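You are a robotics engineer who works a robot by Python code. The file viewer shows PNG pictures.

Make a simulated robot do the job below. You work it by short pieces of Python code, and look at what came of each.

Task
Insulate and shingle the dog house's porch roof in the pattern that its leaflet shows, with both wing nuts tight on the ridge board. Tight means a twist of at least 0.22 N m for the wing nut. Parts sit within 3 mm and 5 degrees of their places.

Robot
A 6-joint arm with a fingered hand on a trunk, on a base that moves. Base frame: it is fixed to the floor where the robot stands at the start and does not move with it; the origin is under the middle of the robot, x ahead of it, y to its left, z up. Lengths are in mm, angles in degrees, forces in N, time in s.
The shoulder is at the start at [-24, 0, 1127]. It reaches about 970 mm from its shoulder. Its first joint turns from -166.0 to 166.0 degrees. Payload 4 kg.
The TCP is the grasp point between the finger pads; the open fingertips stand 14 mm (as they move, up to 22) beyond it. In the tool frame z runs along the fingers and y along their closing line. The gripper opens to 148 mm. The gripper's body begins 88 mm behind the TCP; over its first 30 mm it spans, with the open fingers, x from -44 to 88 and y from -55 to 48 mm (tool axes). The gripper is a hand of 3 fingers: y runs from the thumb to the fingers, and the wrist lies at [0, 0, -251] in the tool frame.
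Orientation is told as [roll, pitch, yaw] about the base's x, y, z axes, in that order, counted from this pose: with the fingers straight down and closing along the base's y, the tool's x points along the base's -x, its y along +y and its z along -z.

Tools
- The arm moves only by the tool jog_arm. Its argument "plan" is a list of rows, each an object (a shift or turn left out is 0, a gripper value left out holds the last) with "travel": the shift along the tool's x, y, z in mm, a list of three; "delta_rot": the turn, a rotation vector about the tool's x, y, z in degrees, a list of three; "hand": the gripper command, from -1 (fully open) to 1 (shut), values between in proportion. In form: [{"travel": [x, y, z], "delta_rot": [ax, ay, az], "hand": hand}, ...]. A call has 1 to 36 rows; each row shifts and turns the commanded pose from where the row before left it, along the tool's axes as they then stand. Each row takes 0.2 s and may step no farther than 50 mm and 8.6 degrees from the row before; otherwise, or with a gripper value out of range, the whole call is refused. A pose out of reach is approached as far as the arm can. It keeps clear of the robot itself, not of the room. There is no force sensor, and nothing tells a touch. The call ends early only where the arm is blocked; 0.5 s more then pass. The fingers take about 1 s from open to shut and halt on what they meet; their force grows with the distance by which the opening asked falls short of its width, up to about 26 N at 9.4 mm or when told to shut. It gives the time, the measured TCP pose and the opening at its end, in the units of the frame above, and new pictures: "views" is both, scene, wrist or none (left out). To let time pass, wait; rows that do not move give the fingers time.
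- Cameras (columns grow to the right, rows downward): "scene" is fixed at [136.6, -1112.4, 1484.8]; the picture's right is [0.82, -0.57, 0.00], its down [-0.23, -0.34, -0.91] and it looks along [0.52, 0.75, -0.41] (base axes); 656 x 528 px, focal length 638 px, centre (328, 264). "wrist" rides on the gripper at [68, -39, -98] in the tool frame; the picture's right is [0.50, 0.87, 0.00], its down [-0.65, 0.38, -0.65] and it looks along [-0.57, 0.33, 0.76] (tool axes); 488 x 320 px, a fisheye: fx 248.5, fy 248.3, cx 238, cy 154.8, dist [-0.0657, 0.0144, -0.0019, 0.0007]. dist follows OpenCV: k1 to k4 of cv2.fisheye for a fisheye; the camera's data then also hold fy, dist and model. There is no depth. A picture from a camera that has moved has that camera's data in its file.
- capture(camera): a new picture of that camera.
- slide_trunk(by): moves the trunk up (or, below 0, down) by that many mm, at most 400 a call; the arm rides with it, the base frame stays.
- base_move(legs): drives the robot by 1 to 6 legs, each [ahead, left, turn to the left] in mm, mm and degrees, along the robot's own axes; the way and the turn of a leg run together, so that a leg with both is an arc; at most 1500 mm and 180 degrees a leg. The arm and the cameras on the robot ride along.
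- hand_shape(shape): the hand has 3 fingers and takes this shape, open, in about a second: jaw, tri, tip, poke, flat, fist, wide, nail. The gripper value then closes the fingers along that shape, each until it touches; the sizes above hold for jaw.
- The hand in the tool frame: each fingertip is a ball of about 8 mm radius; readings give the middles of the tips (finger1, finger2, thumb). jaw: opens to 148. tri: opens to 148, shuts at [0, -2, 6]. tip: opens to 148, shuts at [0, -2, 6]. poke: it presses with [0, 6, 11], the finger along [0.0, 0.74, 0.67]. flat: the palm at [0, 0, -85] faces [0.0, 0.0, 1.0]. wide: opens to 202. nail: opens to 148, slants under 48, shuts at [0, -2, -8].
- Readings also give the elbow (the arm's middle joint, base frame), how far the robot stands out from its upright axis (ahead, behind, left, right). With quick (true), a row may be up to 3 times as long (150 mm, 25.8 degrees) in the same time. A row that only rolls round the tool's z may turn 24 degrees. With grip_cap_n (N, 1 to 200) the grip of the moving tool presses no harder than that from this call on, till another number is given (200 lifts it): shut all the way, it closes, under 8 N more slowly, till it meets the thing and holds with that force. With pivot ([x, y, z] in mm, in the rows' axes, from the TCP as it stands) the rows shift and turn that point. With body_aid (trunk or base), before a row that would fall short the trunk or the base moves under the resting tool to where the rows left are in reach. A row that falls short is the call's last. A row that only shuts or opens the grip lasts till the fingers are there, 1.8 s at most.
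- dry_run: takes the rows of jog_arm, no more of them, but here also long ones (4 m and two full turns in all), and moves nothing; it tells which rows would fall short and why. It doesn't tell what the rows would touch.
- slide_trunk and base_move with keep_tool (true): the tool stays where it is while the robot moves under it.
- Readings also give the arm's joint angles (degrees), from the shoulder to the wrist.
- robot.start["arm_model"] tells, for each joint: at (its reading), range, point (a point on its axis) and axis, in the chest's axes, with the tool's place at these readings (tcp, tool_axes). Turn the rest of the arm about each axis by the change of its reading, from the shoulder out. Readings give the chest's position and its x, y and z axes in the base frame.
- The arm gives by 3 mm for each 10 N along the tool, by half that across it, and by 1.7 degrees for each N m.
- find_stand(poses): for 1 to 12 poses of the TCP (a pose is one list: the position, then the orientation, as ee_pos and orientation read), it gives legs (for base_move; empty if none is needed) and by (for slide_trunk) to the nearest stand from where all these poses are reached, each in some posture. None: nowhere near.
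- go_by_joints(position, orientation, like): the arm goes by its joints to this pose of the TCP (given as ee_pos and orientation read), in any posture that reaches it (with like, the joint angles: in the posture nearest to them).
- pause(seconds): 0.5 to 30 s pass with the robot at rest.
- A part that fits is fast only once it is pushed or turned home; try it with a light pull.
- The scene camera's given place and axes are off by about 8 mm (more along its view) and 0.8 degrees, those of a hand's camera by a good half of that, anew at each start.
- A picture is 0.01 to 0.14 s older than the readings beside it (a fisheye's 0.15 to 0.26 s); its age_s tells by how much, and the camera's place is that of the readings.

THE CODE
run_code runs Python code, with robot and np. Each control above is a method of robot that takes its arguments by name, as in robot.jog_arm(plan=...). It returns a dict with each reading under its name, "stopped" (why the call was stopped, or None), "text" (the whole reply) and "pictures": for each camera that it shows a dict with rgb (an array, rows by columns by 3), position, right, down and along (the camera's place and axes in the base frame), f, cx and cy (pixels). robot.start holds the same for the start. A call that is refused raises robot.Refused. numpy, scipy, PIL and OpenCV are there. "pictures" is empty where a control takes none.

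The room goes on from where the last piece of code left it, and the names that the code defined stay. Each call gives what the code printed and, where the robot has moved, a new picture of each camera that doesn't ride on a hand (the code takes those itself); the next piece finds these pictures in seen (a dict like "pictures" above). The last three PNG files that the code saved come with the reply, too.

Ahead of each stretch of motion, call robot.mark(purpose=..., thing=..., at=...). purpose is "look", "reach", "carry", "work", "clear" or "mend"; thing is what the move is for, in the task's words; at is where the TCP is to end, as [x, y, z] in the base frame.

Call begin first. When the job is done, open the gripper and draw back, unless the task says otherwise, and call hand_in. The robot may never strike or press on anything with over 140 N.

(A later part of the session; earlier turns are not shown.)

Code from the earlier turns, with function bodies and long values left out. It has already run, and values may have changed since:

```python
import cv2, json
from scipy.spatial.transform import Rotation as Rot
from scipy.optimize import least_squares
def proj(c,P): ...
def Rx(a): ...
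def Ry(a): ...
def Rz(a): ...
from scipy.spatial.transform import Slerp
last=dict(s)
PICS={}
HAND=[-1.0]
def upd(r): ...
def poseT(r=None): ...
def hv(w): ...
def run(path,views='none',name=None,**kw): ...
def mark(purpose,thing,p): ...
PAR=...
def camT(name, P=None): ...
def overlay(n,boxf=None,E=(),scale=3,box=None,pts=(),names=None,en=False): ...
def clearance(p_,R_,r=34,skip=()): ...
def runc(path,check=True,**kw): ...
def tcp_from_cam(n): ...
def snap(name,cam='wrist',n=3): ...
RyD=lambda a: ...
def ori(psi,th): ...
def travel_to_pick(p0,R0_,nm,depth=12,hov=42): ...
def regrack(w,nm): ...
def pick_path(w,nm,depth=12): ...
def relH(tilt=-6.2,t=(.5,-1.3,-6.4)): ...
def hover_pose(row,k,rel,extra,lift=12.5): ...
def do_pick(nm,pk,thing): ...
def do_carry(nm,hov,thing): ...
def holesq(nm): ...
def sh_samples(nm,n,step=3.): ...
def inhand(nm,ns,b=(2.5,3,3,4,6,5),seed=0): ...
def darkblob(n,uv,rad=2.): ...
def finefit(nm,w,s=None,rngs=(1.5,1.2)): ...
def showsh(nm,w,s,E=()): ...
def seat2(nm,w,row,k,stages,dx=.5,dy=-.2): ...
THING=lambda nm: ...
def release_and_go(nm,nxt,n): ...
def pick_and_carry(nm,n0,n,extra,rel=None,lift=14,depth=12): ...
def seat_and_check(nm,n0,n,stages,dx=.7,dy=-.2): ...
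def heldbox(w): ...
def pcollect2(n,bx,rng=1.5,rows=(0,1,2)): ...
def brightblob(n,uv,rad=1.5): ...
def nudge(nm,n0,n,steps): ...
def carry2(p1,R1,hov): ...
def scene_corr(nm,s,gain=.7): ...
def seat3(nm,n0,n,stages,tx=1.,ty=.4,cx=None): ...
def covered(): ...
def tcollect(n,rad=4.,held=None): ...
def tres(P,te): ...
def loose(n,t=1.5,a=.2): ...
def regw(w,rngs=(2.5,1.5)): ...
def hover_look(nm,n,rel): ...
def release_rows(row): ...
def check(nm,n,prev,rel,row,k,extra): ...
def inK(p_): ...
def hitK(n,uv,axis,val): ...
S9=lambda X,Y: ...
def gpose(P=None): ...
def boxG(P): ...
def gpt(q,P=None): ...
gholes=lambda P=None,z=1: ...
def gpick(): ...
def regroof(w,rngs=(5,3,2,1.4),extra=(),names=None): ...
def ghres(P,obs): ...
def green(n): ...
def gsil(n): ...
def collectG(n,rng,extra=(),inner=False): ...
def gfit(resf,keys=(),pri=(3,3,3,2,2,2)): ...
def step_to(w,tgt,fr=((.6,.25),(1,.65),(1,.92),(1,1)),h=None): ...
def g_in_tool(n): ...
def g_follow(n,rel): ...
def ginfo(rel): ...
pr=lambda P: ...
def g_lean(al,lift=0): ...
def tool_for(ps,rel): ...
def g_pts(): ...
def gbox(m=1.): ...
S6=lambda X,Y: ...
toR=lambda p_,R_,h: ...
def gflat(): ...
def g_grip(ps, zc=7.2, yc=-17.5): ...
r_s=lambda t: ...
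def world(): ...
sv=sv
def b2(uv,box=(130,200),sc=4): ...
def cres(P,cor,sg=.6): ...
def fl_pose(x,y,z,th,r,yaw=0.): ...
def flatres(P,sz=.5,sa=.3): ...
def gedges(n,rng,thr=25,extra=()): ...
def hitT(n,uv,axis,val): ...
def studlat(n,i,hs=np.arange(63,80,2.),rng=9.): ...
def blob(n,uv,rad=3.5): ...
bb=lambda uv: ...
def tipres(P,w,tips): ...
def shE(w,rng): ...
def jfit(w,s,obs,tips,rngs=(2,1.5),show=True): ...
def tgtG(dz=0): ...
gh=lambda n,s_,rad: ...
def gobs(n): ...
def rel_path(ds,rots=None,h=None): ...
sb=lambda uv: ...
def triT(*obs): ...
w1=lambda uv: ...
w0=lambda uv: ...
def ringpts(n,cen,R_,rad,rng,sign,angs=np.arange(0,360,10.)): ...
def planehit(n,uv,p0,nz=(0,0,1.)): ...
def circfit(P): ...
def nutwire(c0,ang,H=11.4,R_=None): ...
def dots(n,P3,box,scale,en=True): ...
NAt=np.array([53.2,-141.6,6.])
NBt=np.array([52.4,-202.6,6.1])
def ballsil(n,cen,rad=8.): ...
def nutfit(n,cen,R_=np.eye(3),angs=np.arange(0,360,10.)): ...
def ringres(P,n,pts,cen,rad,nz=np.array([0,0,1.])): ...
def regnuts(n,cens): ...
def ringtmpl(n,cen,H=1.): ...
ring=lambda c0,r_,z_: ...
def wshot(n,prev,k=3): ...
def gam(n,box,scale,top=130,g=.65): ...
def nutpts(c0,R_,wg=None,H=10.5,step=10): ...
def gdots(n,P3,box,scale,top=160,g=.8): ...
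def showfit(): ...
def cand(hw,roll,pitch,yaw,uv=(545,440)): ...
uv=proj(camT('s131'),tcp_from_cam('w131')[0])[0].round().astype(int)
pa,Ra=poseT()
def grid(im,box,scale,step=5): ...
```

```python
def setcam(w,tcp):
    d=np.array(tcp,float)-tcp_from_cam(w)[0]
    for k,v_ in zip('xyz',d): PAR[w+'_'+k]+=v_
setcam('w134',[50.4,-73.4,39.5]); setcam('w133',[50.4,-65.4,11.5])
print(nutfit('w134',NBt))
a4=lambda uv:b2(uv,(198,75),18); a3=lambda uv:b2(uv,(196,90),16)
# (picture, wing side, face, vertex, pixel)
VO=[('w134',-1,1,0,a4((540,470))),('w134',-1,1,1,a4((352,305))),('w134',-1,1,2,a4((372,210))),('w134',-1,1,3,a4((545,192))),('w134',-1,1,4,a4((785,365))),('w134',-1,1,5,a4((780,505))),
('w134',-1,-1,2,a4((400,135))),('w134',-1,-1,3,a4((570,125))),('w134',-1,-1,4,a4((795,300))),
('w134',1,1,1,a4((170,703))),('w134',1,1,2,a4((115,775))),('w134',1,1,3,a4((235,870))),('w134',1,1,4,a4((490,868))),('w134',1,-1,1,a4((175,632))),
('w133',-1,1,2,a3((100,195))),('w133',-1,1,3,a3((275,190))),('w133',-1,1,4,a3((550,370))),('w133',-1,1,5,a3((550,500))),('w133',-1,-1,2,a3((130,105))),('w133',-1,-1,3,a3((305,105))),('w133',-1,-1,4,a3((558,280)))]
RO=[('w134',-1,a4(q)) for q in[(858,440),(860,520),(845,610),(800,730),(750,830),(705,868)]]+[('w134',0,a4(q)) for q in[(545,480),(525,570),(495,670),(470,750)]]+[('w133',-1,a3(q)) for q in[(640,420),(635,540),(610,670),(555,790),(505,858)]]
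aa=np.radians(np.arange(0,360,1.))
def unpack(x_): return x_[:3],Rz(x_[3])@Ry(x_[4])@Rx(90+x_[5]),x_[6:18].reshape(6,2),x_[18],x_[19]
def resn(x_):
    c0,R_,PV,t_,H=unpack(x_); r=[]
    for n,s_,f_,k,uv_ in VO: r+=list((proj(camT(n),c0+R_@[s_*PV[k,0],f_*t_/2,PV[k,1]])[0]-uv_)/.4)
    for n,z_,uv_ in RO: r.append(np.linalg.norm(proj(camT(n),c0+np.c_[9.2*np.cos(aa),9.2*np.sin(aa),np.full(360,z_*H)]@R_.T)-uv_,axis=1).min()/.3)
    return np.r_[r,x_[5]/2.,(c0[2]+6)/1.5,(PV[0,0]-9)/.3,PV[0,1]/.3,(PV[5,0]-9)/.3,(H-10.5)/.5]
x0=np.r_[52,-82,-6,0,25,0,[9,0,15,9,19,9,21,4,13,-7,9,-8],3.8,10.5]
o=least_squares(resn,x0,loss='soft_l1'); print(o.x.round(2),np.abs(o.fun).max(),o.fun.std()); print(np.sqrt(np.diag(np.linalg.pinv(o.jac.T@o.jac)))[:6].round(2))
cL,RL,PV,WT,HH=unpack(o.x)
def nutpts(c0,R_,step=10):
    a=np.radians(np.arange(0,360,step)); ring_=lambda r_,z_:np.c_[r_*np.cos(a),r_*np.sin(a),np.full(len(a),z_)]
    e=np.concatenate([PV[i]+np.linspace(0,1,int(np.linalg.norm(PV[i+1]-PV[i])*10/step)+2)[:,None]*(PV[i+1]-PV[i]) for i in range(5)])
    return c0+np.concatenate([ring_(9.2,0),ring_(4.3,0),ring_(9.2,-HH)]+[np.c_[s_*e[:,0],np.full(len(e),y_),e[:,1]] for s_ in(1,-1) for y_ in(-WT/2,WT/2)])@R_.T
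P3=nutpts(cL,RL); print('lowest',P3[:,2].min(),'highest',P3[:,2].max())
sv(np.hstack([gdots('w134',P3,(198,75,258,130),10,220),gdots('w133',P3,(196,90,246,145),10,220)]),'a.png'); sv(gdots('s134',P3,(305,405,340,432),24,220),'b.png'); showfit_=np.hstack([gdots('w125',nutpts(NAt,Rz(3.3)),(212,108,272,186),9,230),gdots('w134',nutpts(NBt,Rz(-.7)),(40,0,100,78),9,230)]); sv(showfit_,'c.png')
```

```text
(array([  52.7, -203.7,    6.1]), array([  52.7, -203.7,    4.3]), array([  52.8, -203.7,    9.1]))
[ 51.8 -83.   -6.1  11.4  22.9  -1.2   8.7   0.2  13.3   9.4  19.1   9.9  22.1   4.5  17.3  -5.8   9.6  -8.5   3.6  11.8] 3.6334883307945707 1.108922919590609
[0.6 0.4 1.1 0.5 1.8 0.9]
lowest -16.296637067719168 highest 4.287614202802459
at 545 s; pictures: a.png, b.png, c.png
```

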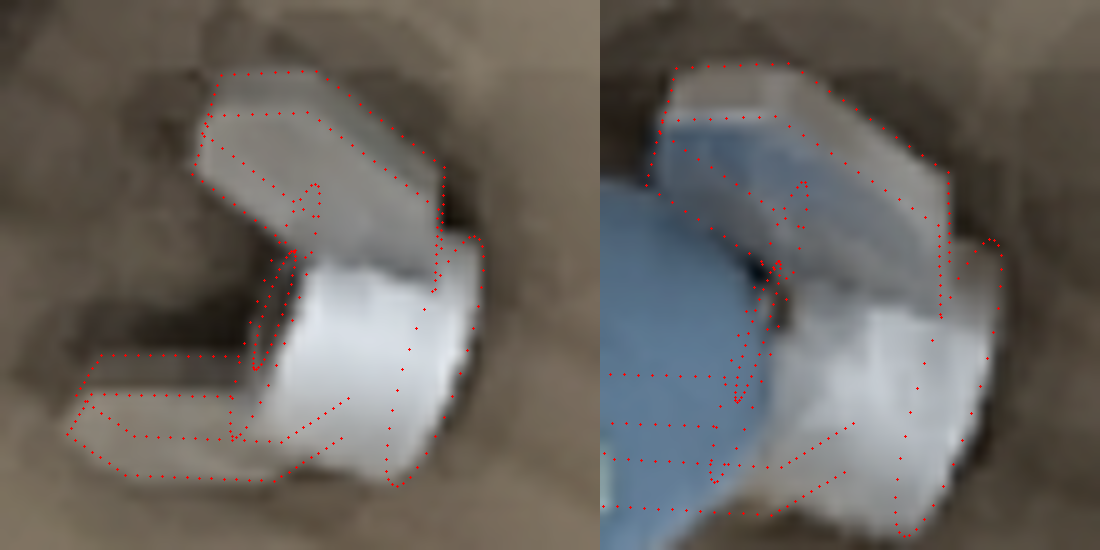

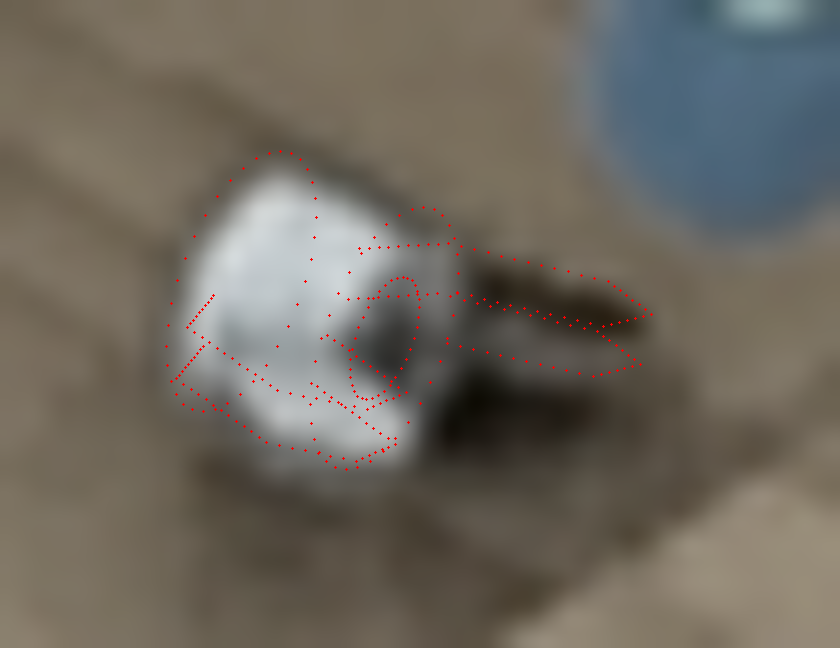

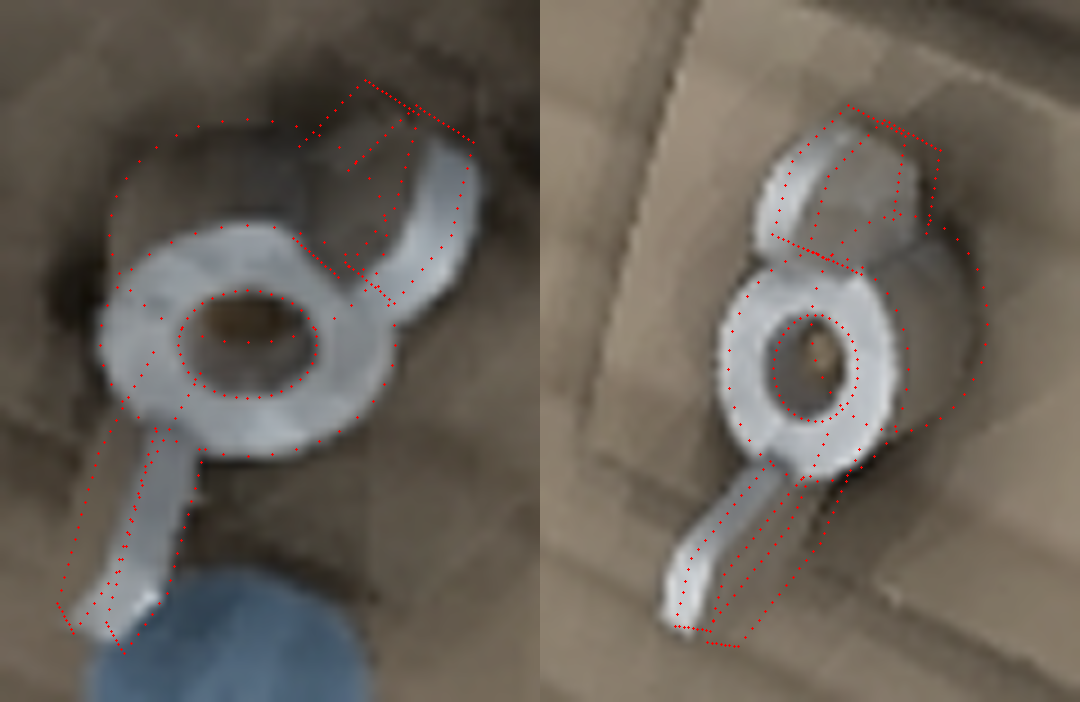

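```python
eB=-RL[:,2]*[1,1,0]; eB/=np.linalg.norm(eB); baseC=cL+eB*11.5; topH=cL[2]+9.2; print(eB,baseC,topH)
rT=16.; psi=np.degrees(np.arctan2(eB[1],eB[0]))-180; Rtip=ori(psi,90); print(psi,Rtip[:,1])
tcpT=baseC*[1,1,0]+eB*(-3.5+2.0+rT)+[0,0,topH+12.5+6-1.0]; print(tcpT)
for d_ in(0,12,22,24): print(d_,clearance(tcpT+eB*d_+[0,0,-1.5],Rtip,rT,skip=('table',)))
pc,Rc=tcp_from_cam('w134'); pa,Ra=poseT(); d=tcpT-pc; sl=Slerp([0,1],Rot.from_matrix([Ra,Rtip@Rc.T@Ra]))
p_=[(pa,Ra,HAND[0])]+[(pa+d*[a,a,0]+[0,0,z_],sl(a).as_matrix(),hv(w_)) for a,z_,w_ in[(.25,-1,46),(.65,-4,30),(.95,-8,18),(1,d[2]+5,16),(1,d[2]+3,16)]]
mark('mend','wing nut',tcpT); runc(p_); upd(robot.pause(seconds=.5)); print(last['fingertips']); wshot('135','134',8); snap('s135','scene',10)
print(nutfit('w135',NBt), tcp_from_cam('w135')[0])
sv(gdots('w135',P3,(165,85,305,205),8,200),'a.png'); sv(gdots('s135',P3,(290,385,345,435),18,200),'b.png')
```

```text
[-0.2  1.  -0. ] [ 49.4 -71.8  -6.1] 3.108894051657389
-78.107335006848 [-0.2  1.  -0. ]
[ 46.5 -57.6  20.6]
0 (22.3, 'sideR', 18)
12 (11.1, 'sideR', 18)
22 (2.5, 'sideR', 18)
24 (1.0, 'sideR', 18)
rows 5 err 0.1 margin 23 max dq [0. 1. 1. 1. 1. 4.] end [  38.   31.  117.   11.   26. -149.]
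t 546.8 T [ 48.1 -56.7  22.2] z [-0.001, -0.004, -1.0] y [-0.215, 0.977, -0.003] w 17.2 q [  37.   31.  117.   10.   26. -148.] stop None
[[13.7, 7.7, 5.4], [-14.7, 7.8, 5.4], [-0.1, -16.2, 6.3]]
(array([  51.8, -204.1,    6.1]), array([  51.8, -204.1,    4.4]), array([  51.8, -204. ,    9.1])) [ 45.9 -58.5  23.5]
at 548 s; pictures: scene, a.png, b.png
```

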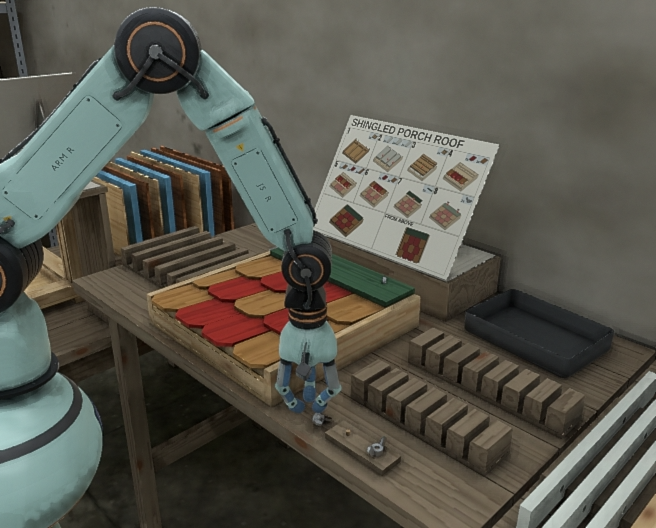

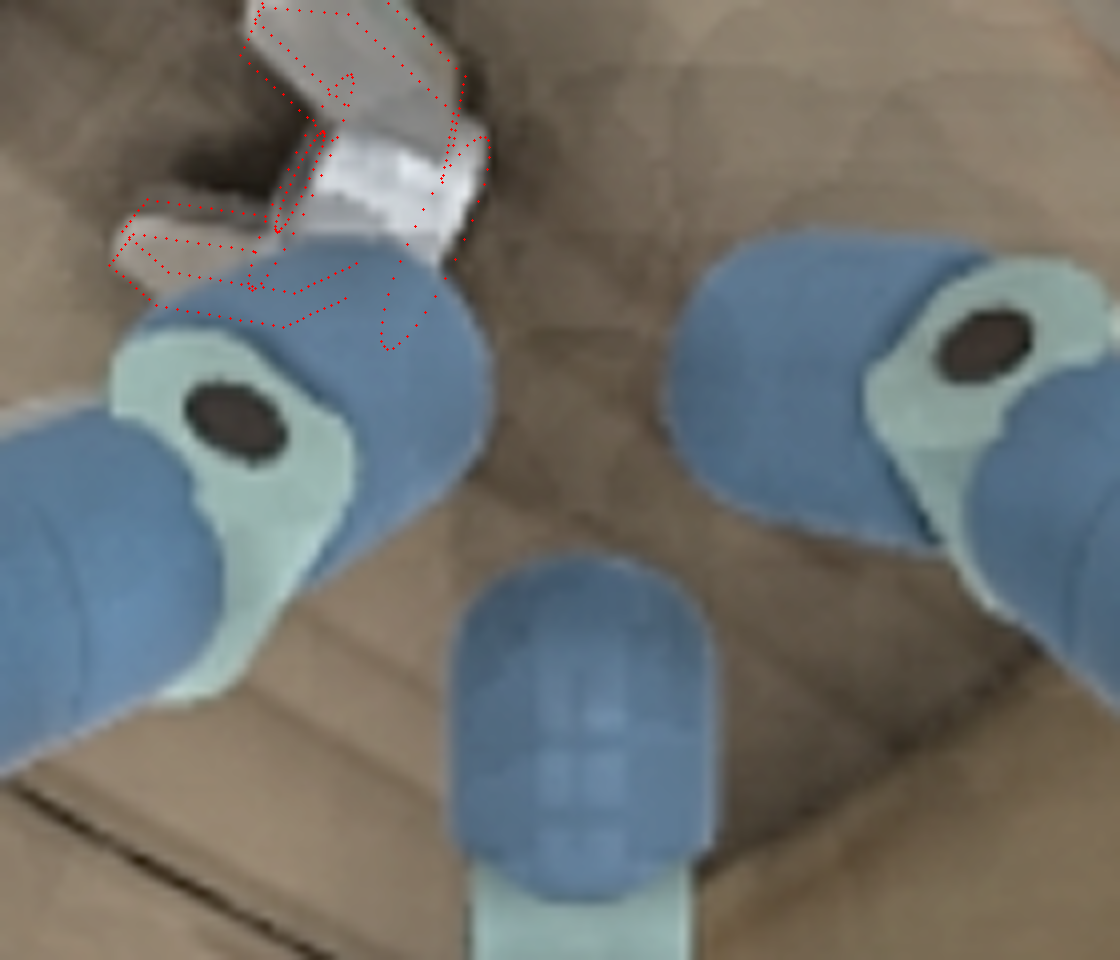

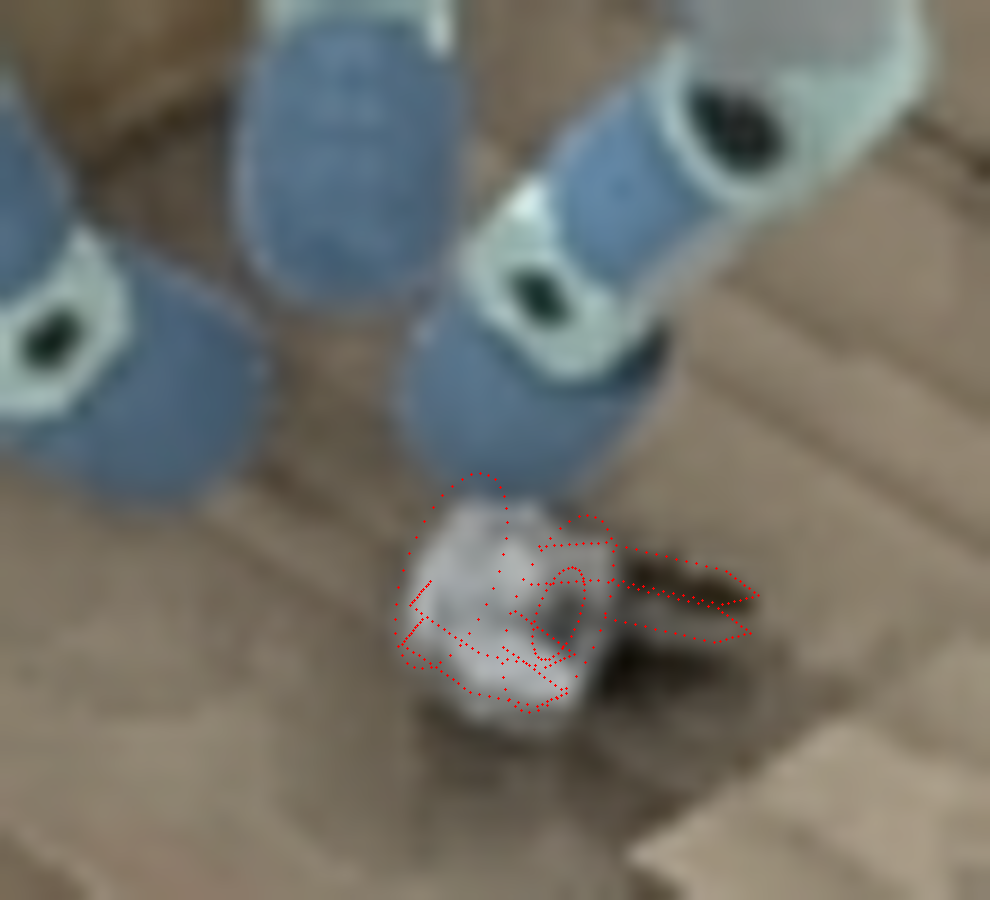

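```python
run(rel_path([(0,0,-2.8),(0,0,-4.4)])); print(last['fingertips']); wshot('136','135',8); snap('s136','scene',10)
def shiftof(a,b,box):
    A_=PICS[a]['rgb'][box[1]:box[3],box[0]:box[2]].astype(np.float32).mean(2); B_=PICS[b]['rgb'][box[1]:box[3],box[0]:box[2]].astype(np.float32).mean(2)
    M=np.eye(2,3,dtype=np.float32); cc,M=cv2.findTransformECC(A_,B_,M,cv2.MOTION_TRANSLATION); return M[:,2].round(2),round(cc,3)
print('thumb',shiftof('w135','w136',(184,128,208,148)),'f1',shiftof('w135','w136',(276,118,300,138)),'nut in scene',shiftof('s135','s136',(310,414,335,428)),'hand in scene',shiftof('s135','s136',(286,385,300,410)))
sv(gdots('w136',P3,(165,75,305,195),8,200),'a.png'); sv(gam('s136',(290,385,345,435),18,200,.8),'b.png')
```

```text
t 548.5 T [ 49.  -56.9  18.8] z [-0.001, -0.004, -1.0] y [-0.215, 0.977, -0.003] w 15.5 q [  37.   32.  117.   10.   26. -149.] stop None
[[13.7, 7.7, 5.4], [-14.7, 7.8, 5.4], [-0.1, -16.2, 6.3]]
thumb (array([-0.,  0.], dtype=float32), 1.0) f1 (array([-0.,  0.], dtype=float32), 1.0) nut in scene (array([0. , 0.1], dtype=float32), 0.985) hand in scene (array([-0.1,  2.2], dtype=float32), 0.952)
at 549 s; pictures: scene, a.png, b.png
```

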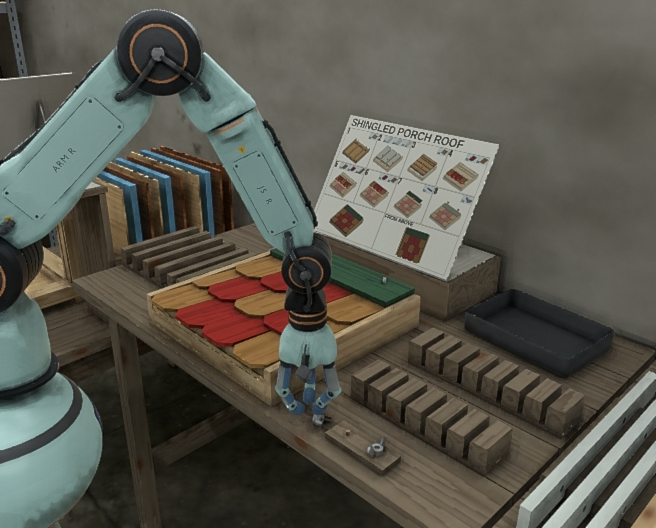

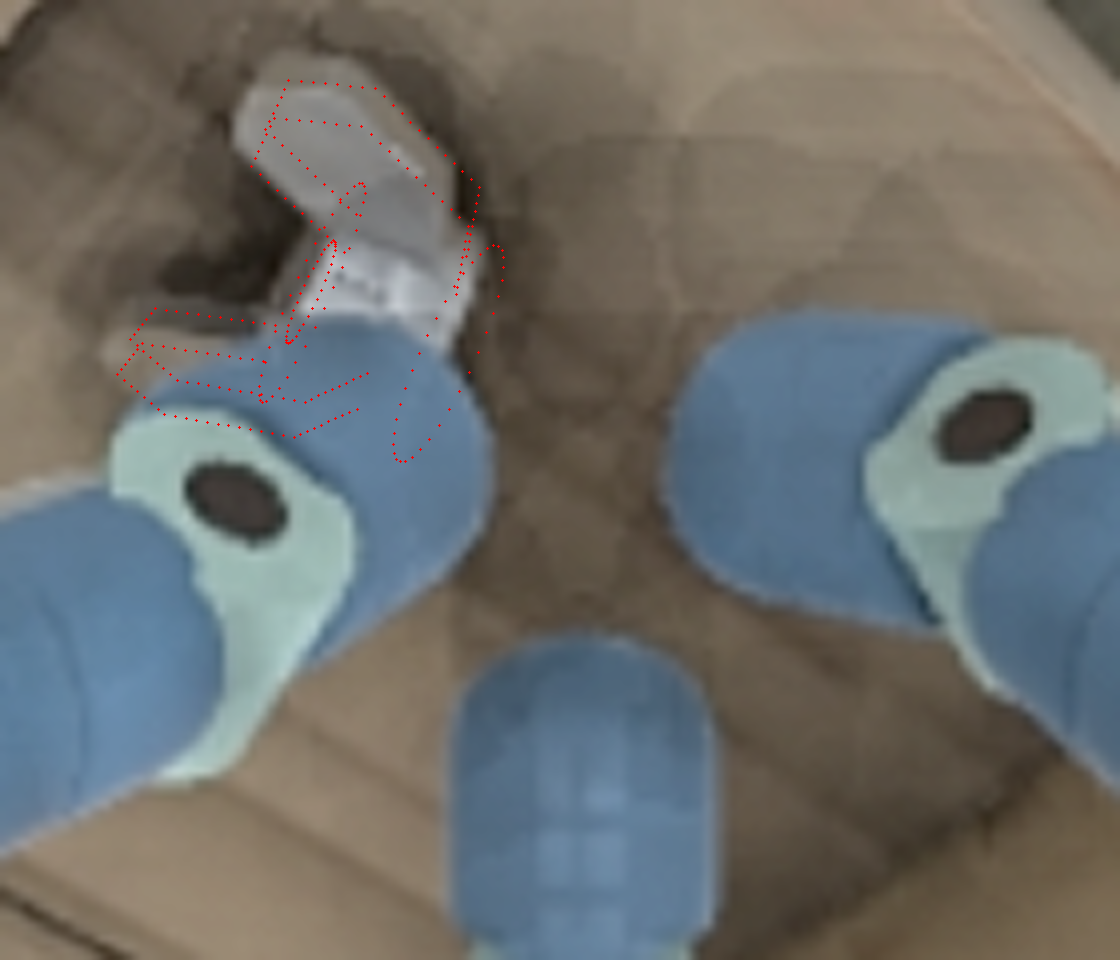

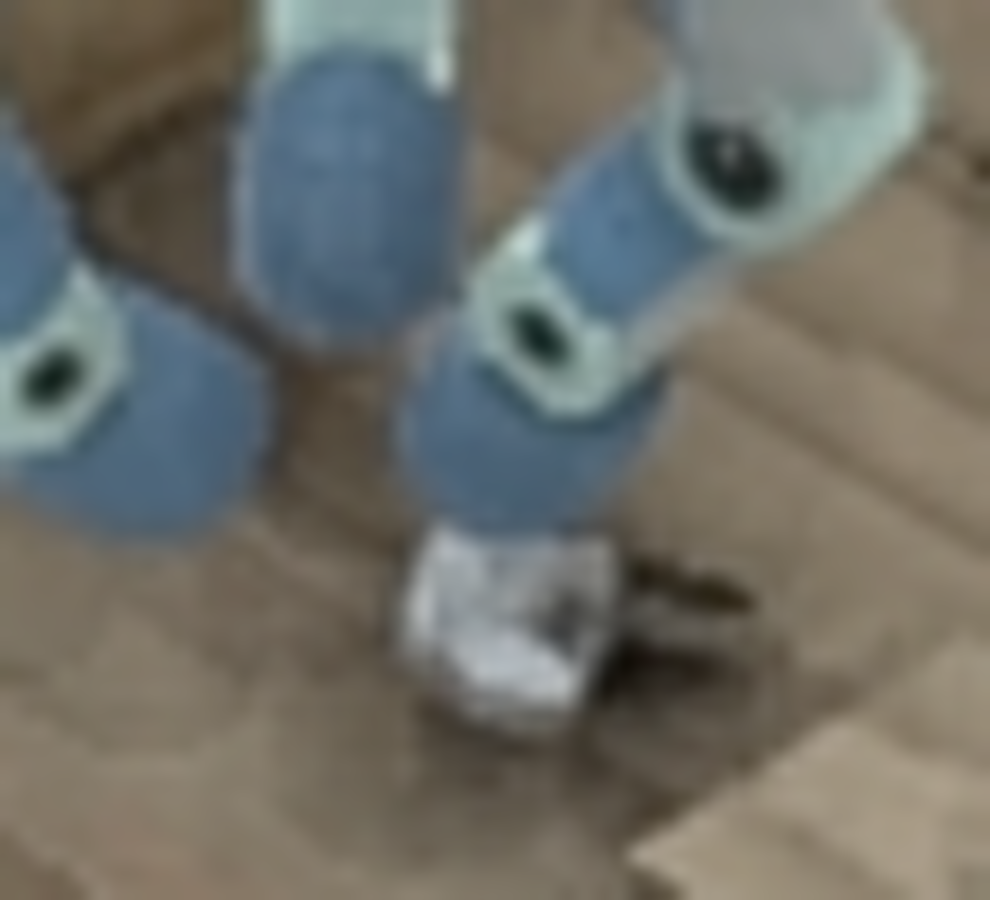

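```python
np.set_printoptions(precision=2,suppress=True)
run(rel_path([(0,0,-1.4)])); print(last['fingertips']); wshot('137','136',8); snap('s137','scene',10)
print('thumb',shiftof('w135','w137',(184,128,208,148)),'f1',shiftof('w135','w137',(276,118,300,138)),'nut in scene',shiftof('s136','s137',(310,417,335,428)),'hand in scene',shiftof('s136','s137',(286,385,300,410)),'nut in wrist',shiftof('w136','w137',(190,78,228,108)),'table',shiftof('w136','w137',(130,30,200,85)),'prev',shiftof('w135','w136',(130,30,200,85)))
sv(gam('w137',(165,75,305,195),8,200,.8),'a.png')
```

```text
t 549.5 T [ 47.44 -56.44  15.2 ] z [-0.001, -0.004, -1.0] y [-0.215, 0.977, -0.003] w 15.5 q [  37.   32.  117.   10.   25. -149.] stop None
[[13.7, 7.7, 5.4], [-14.7, 7.8, 5.4], [-0.1, -16.2, 6.3]]
thumb (array([0.39, 0.22], dtype=float32), 0.94) f1 (array([-0.02,  0.03], dtype=float32), 1.0) nut in scene (array([-0.11, -0.09], dtype=float32), 0.991) hand in scene (array([0.19, 0.39], dtype=float32), 0.914) nut in wrist (array([-0.03,  0.64], dtype=float32), 0.969) table (array([-0.48,  0.75], dtype=float32), 0.972) prev (array([-1.54,  2.54], dtype=float32), 0.995)
at 550 s; pictures: scene, a.png
```

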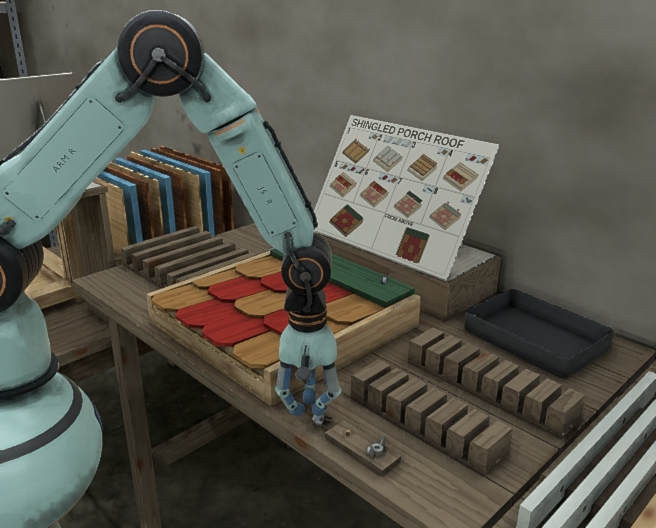

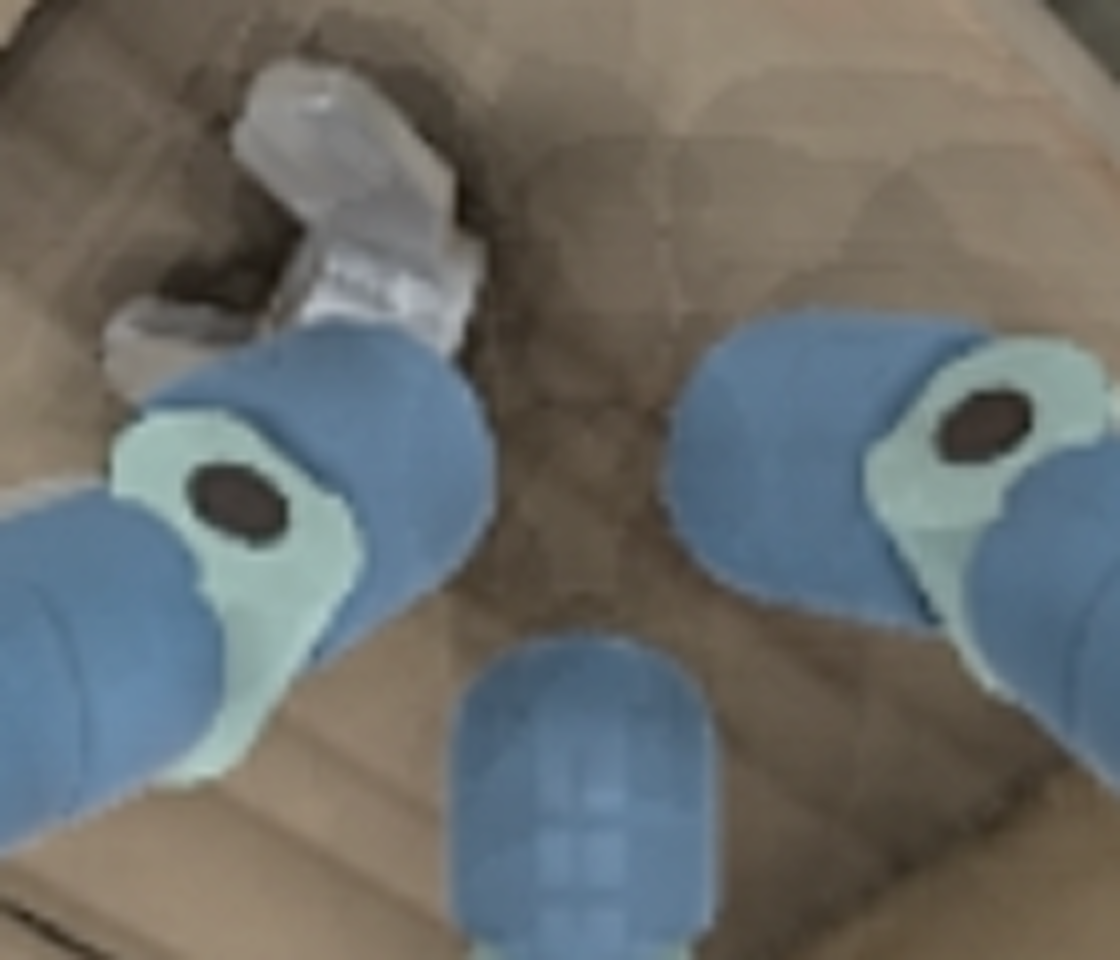

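```python
pc,Rc=tcp_from_cam('w137'); low=pc+Rc@[0,-18,18.5]; a7=lambda q:b2(q,(165,75),8)
for q in[(474,305),(458,348),(322,255),(298,318)]:
    X=hitT('w137',a7(q),2,low[2]-1); print(((X-low)@Rc).round(1))
```

```text
[7.9 4.  1. ]
[4.1 4.8 1. ]
[ 6.3 -7.5  1. ]
[ 0.7 -6.7  1. ]
at 550 s; pictures: none, as the robot has not moved
```

```python
p_=rel_path([eB*a+[0,0,z_] for a,z_ in[(1.5,-.3),(4.5,-.2),(8,-.2),(11.5,-.4),(15,-1.0),(18,-1.8),(20.5,-2.2),(22,-.5),(22.5,5),(21,12)]])
runc(p_); print(last['fingertips']); wshot('138','137',8); snap('s138','scene',10)
sv(gam('w138',(145,45,305,195),7,200,.8),'a.png'); sv(gam('s138',(280,380,345,435),16,200,.8),'b.png')
```

```text
rows 10 err 0.1 margin 23 max dq [0. 1. 1. 0. 1. 0.] end [  36.   29.  120.   10.   25. -147.]
t 552.2 T [ 42.9  -35.53  28.2 ] z [-0.001, -0.004, -1.0] y [-0.213, 0.977, -0.003] w 15.4 q [  36.   29.  120.   10.   25. -147.] stop None
[[13.7, 7.7, 5.4], [-14.7, 7.8, 5.4], [-0.1, -16.2, 6.3]]
at 553 s; pictures: scene, a.png, b.png
```

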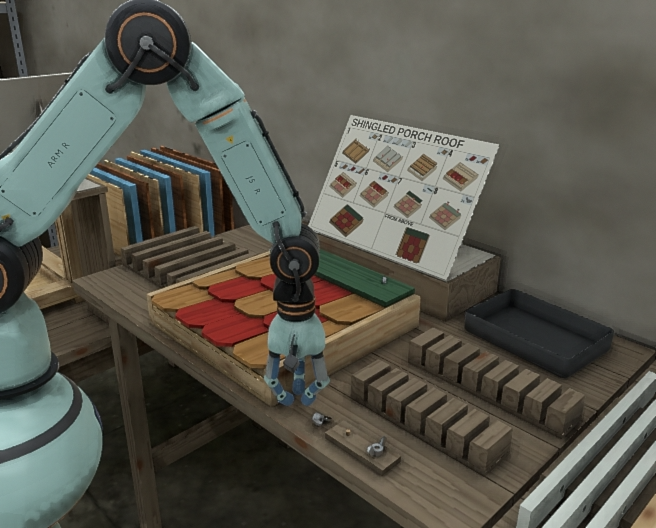

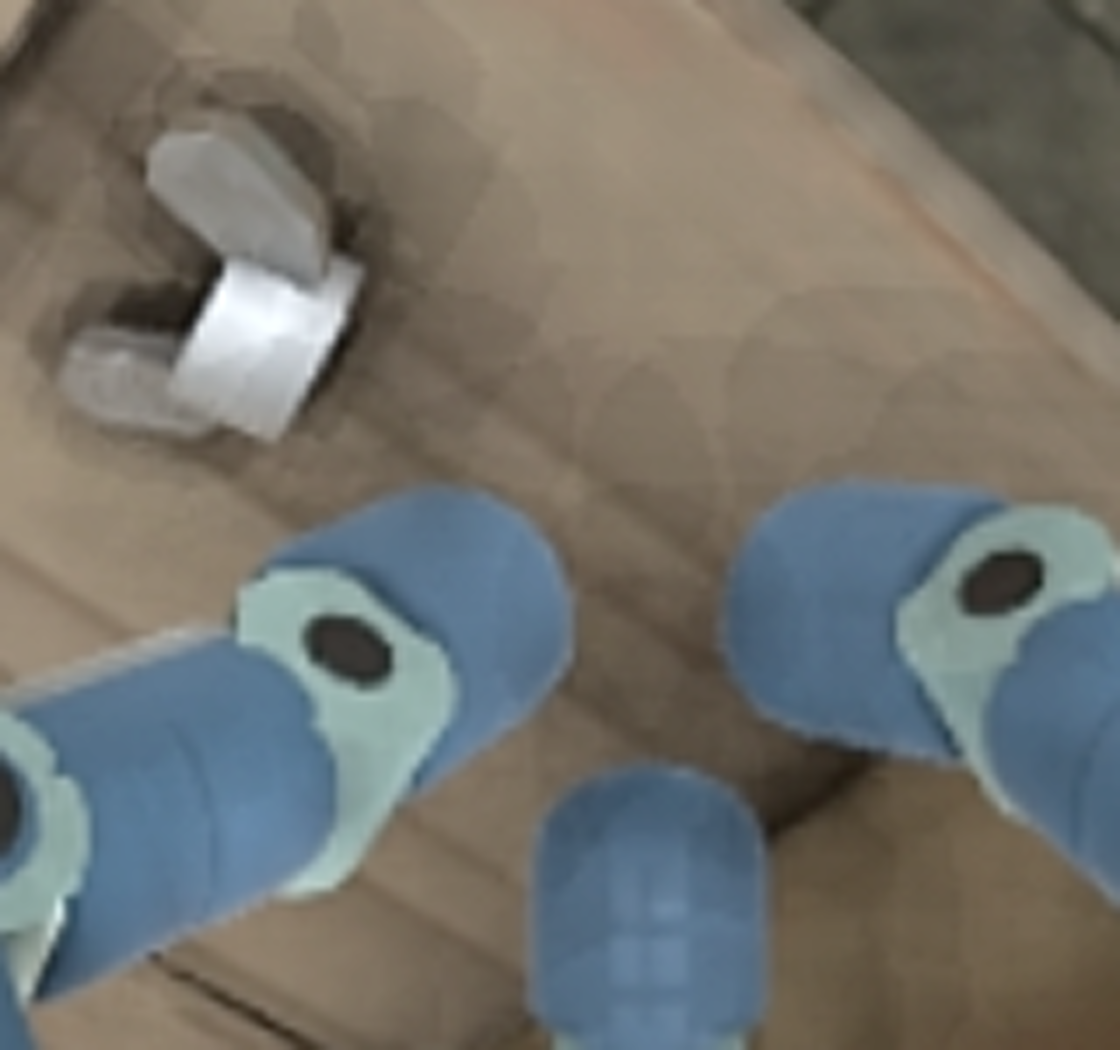

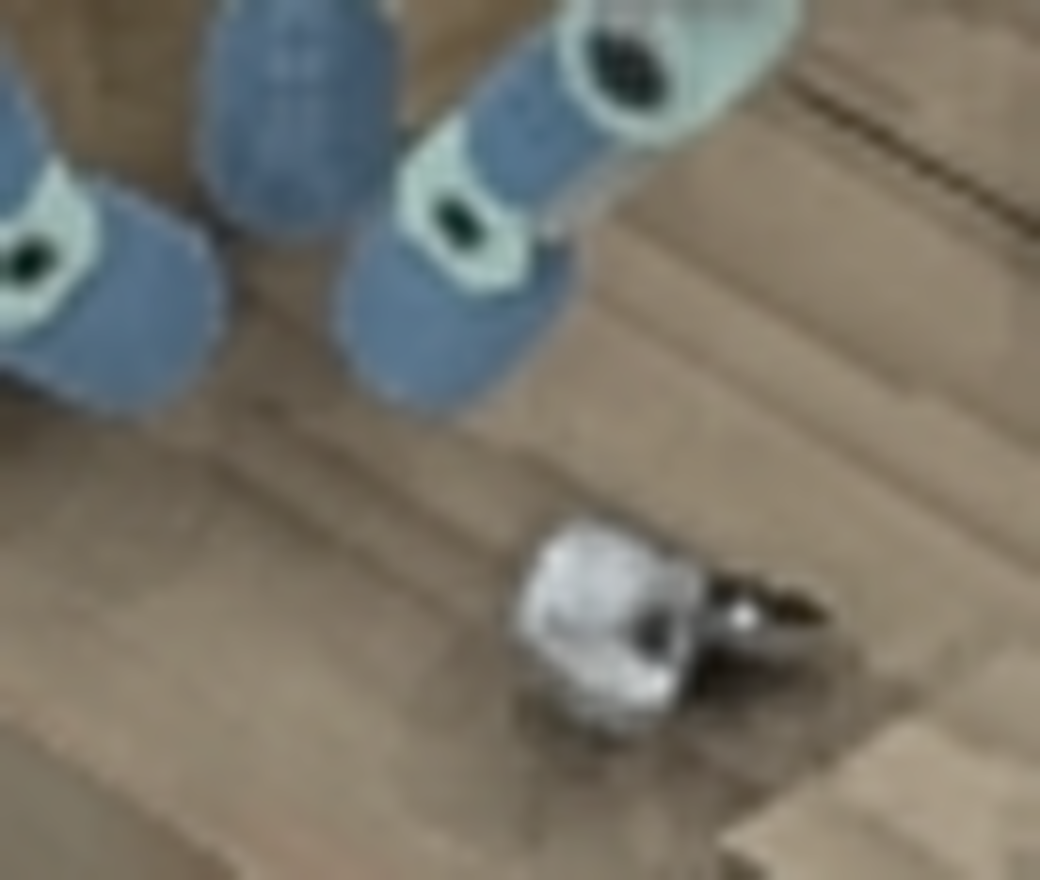

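```python
print(shiftof('s134','s138',(308,412,335,430)))
p_=rel_path([eB*a+[0,0,z_] for a,z_ in[(-4,-.5),(-13,-3),(-20,-7),(-21,-11),(-21,-12.9),(-21,-12.9)]])
runc(p_); wshot('139','138',6); snap('s139','scene',6)
print('thumb',shiftof('w135','w139',(184,128,208,148)),'nut in wrist',shiftof('w137','w139',(190,78,228,108)),'table',shiftof('w137','w139',(130,30,200,85)))
sv(gam('w139',(165,75,305,195),8,200,.8),'a.png')
```

```text
(array([-0.2 ,  0.12], dtype=float32), 0.947)
rows 6 err 0.1 margin 23 max dq [1. 1. 1. 0. 0. 1.] end [  37.   32.  117.   10.   25. -149.]
t 554.0 T [ 47.11 -56.58  17.3 ] z [-0.001, -0.005, -1.0] y [-0.215, 0.977, -0.005] w 15.5 q [  37.   32.  117.   10.   25. -149.] stop None
thumb (array([0.42, 0.29], dtype=float32), 0.921) nut in wrist (array([0.58, 0.81], dtype=float32), 0.991) table (array([-0.97,  0.34], dtype=float32), 0.986)
at 555 s; pictures: scene, a.png
```

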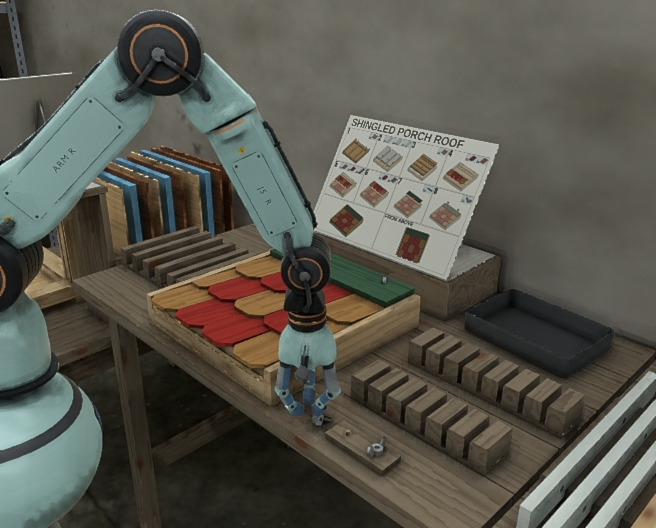

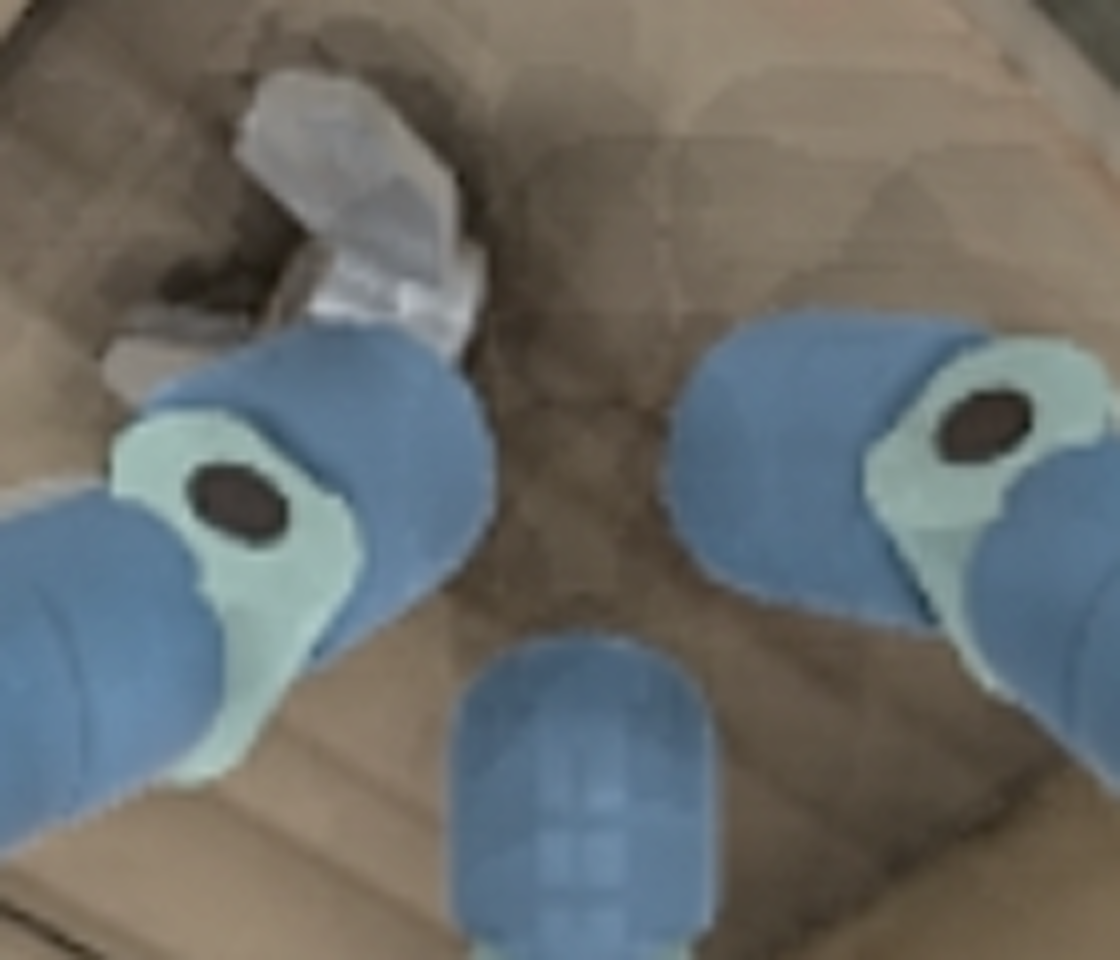

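```python
run(rel_path([eB*a+[0,0,z_] for a,z_ in[(1,-.4),(3,-.5),(5.5,-.5),(8,-.5)]])); wshot('140','139',6); snap('s140','scene',8)
print('thumb',shiftof('w135','w140',(184,128,208,148)),last['fingertips'])
sv(gam('w140',(165,75,305,195),8,200,.8),'a.png'); sv(gam('s140',(285,385,340,435),18,200,.8),'b.png')
```

```text
t 555.6 T [ 45.97 -48.05  15.3 ] z [-0.001, -0.004, -1.0] y [-0.215, 0.977, -0.003] w 15.4 q [  37.   31.  118.   10.   24. -148.] stop None
thumb (array([1.01, 0.6 ], dtype=float32), 0.991) [[13.7, 7.7, 5.4], [-14.7, 7.8, 5.4], [0.3, -15.6, 6.2]]
at 556 s; pictures: scene, a.png, b.png
```

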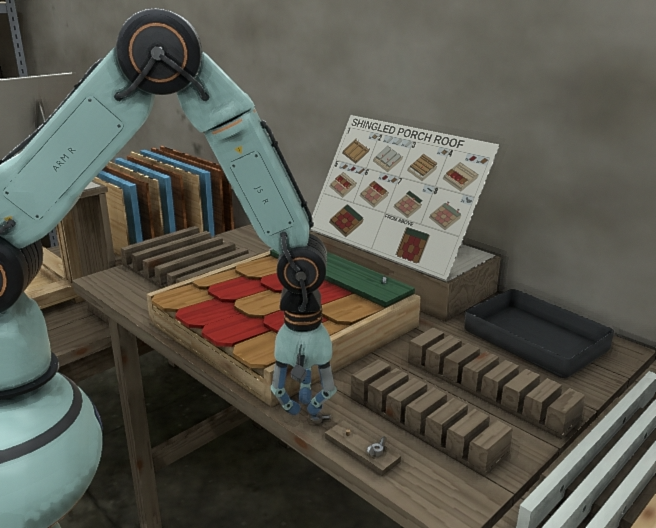

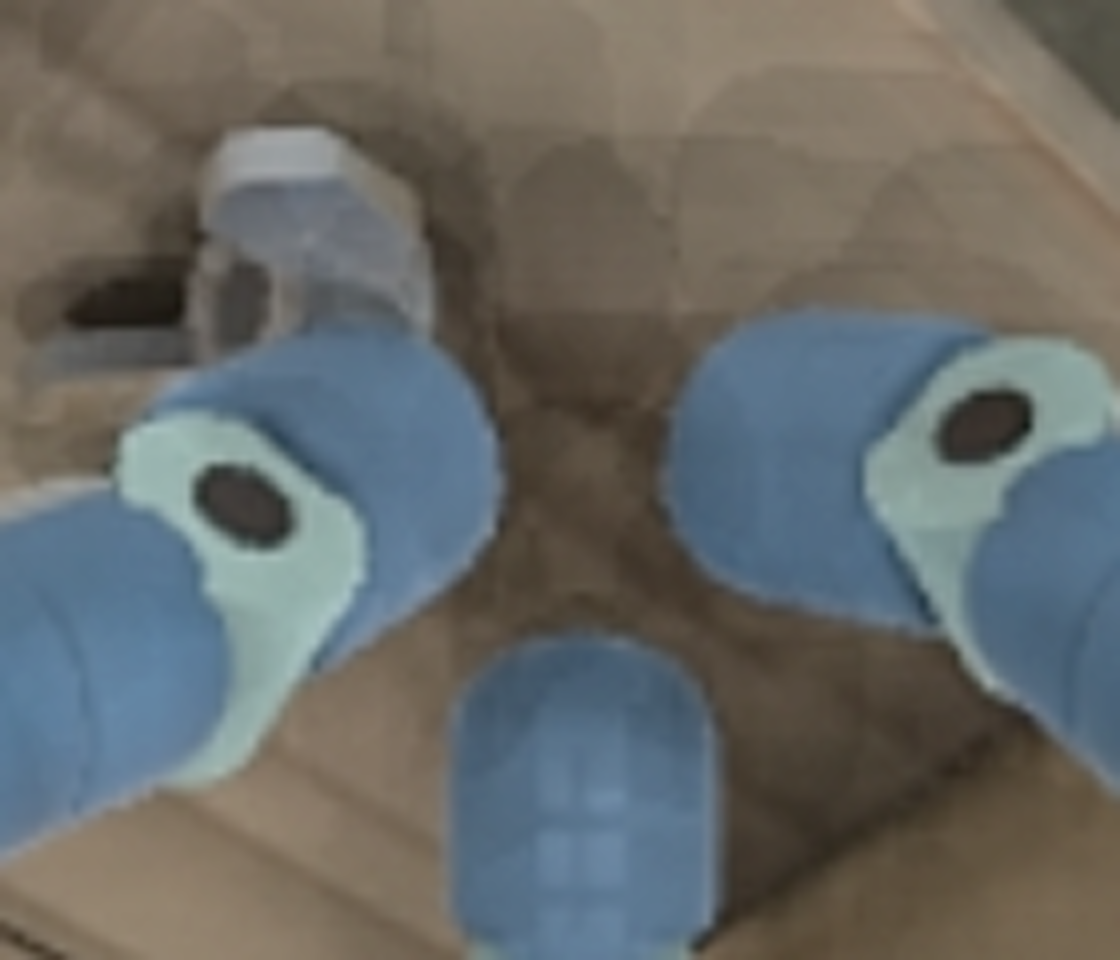

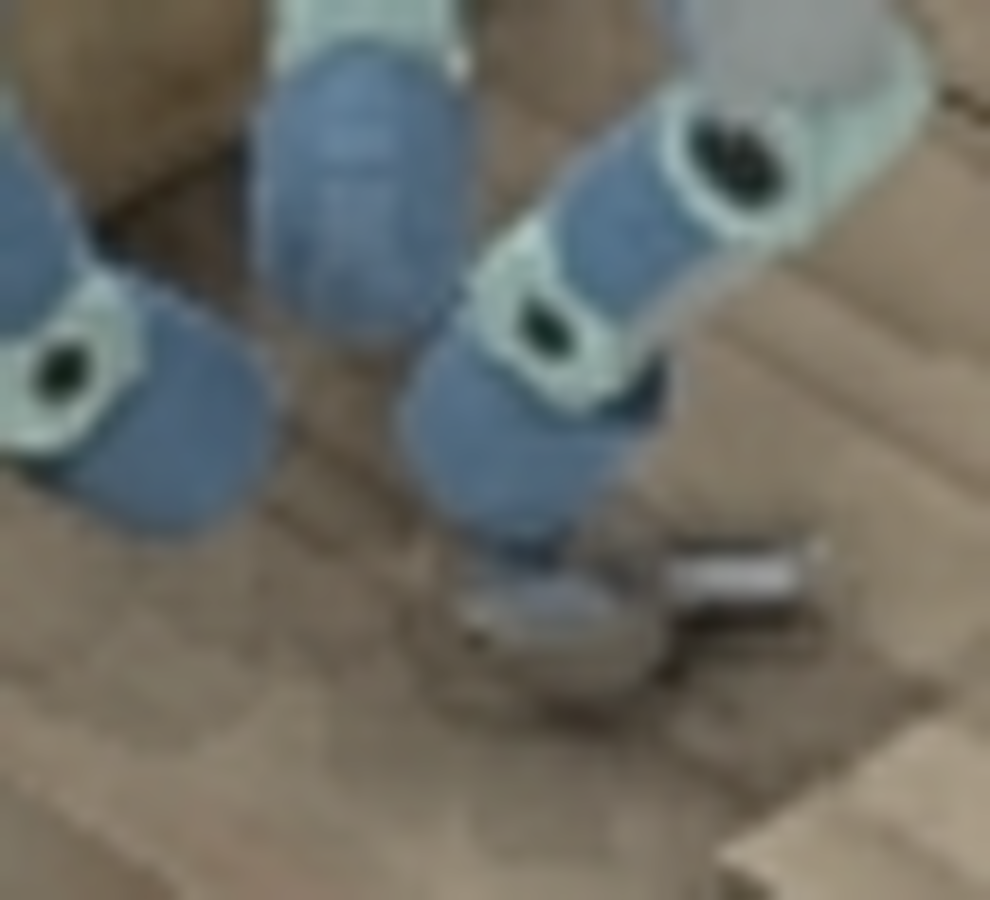

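```python
run(rel_path([eB*a+[0,0,z_] for a,z_ in[(2,-.1),(4.7,-.6),(7,-1.2)]])); wshot('141','140',6); snap('s141','scene',8)
print('thumb',shiftof('w135','w141',(184,128,208,148)),last['fingertips'])
sv(gam('w141',(155,75,295,195),8,200,.8),'a.png'); sv(gam('s141',(285,385,340,435),18,200,.8),'b.png')
```

```text
t 557.0 T [ 45.45 -42.38  13.5 ] z [-0.001, -0.004, -1.0] y [-0.215, 0.977, -0.003] w 14.6 q [  36.   31.  119.   10.   24. -148.] stop None
thumb (array([1.68, 0.51], dtype=float32), 0.995) [[13.7, 7.7, 5.4], [-14.7, 7.8, 5.4], [0.3, -15.6, 6.2]]
at 558 s; pictures: scene, a.png, b.png
```

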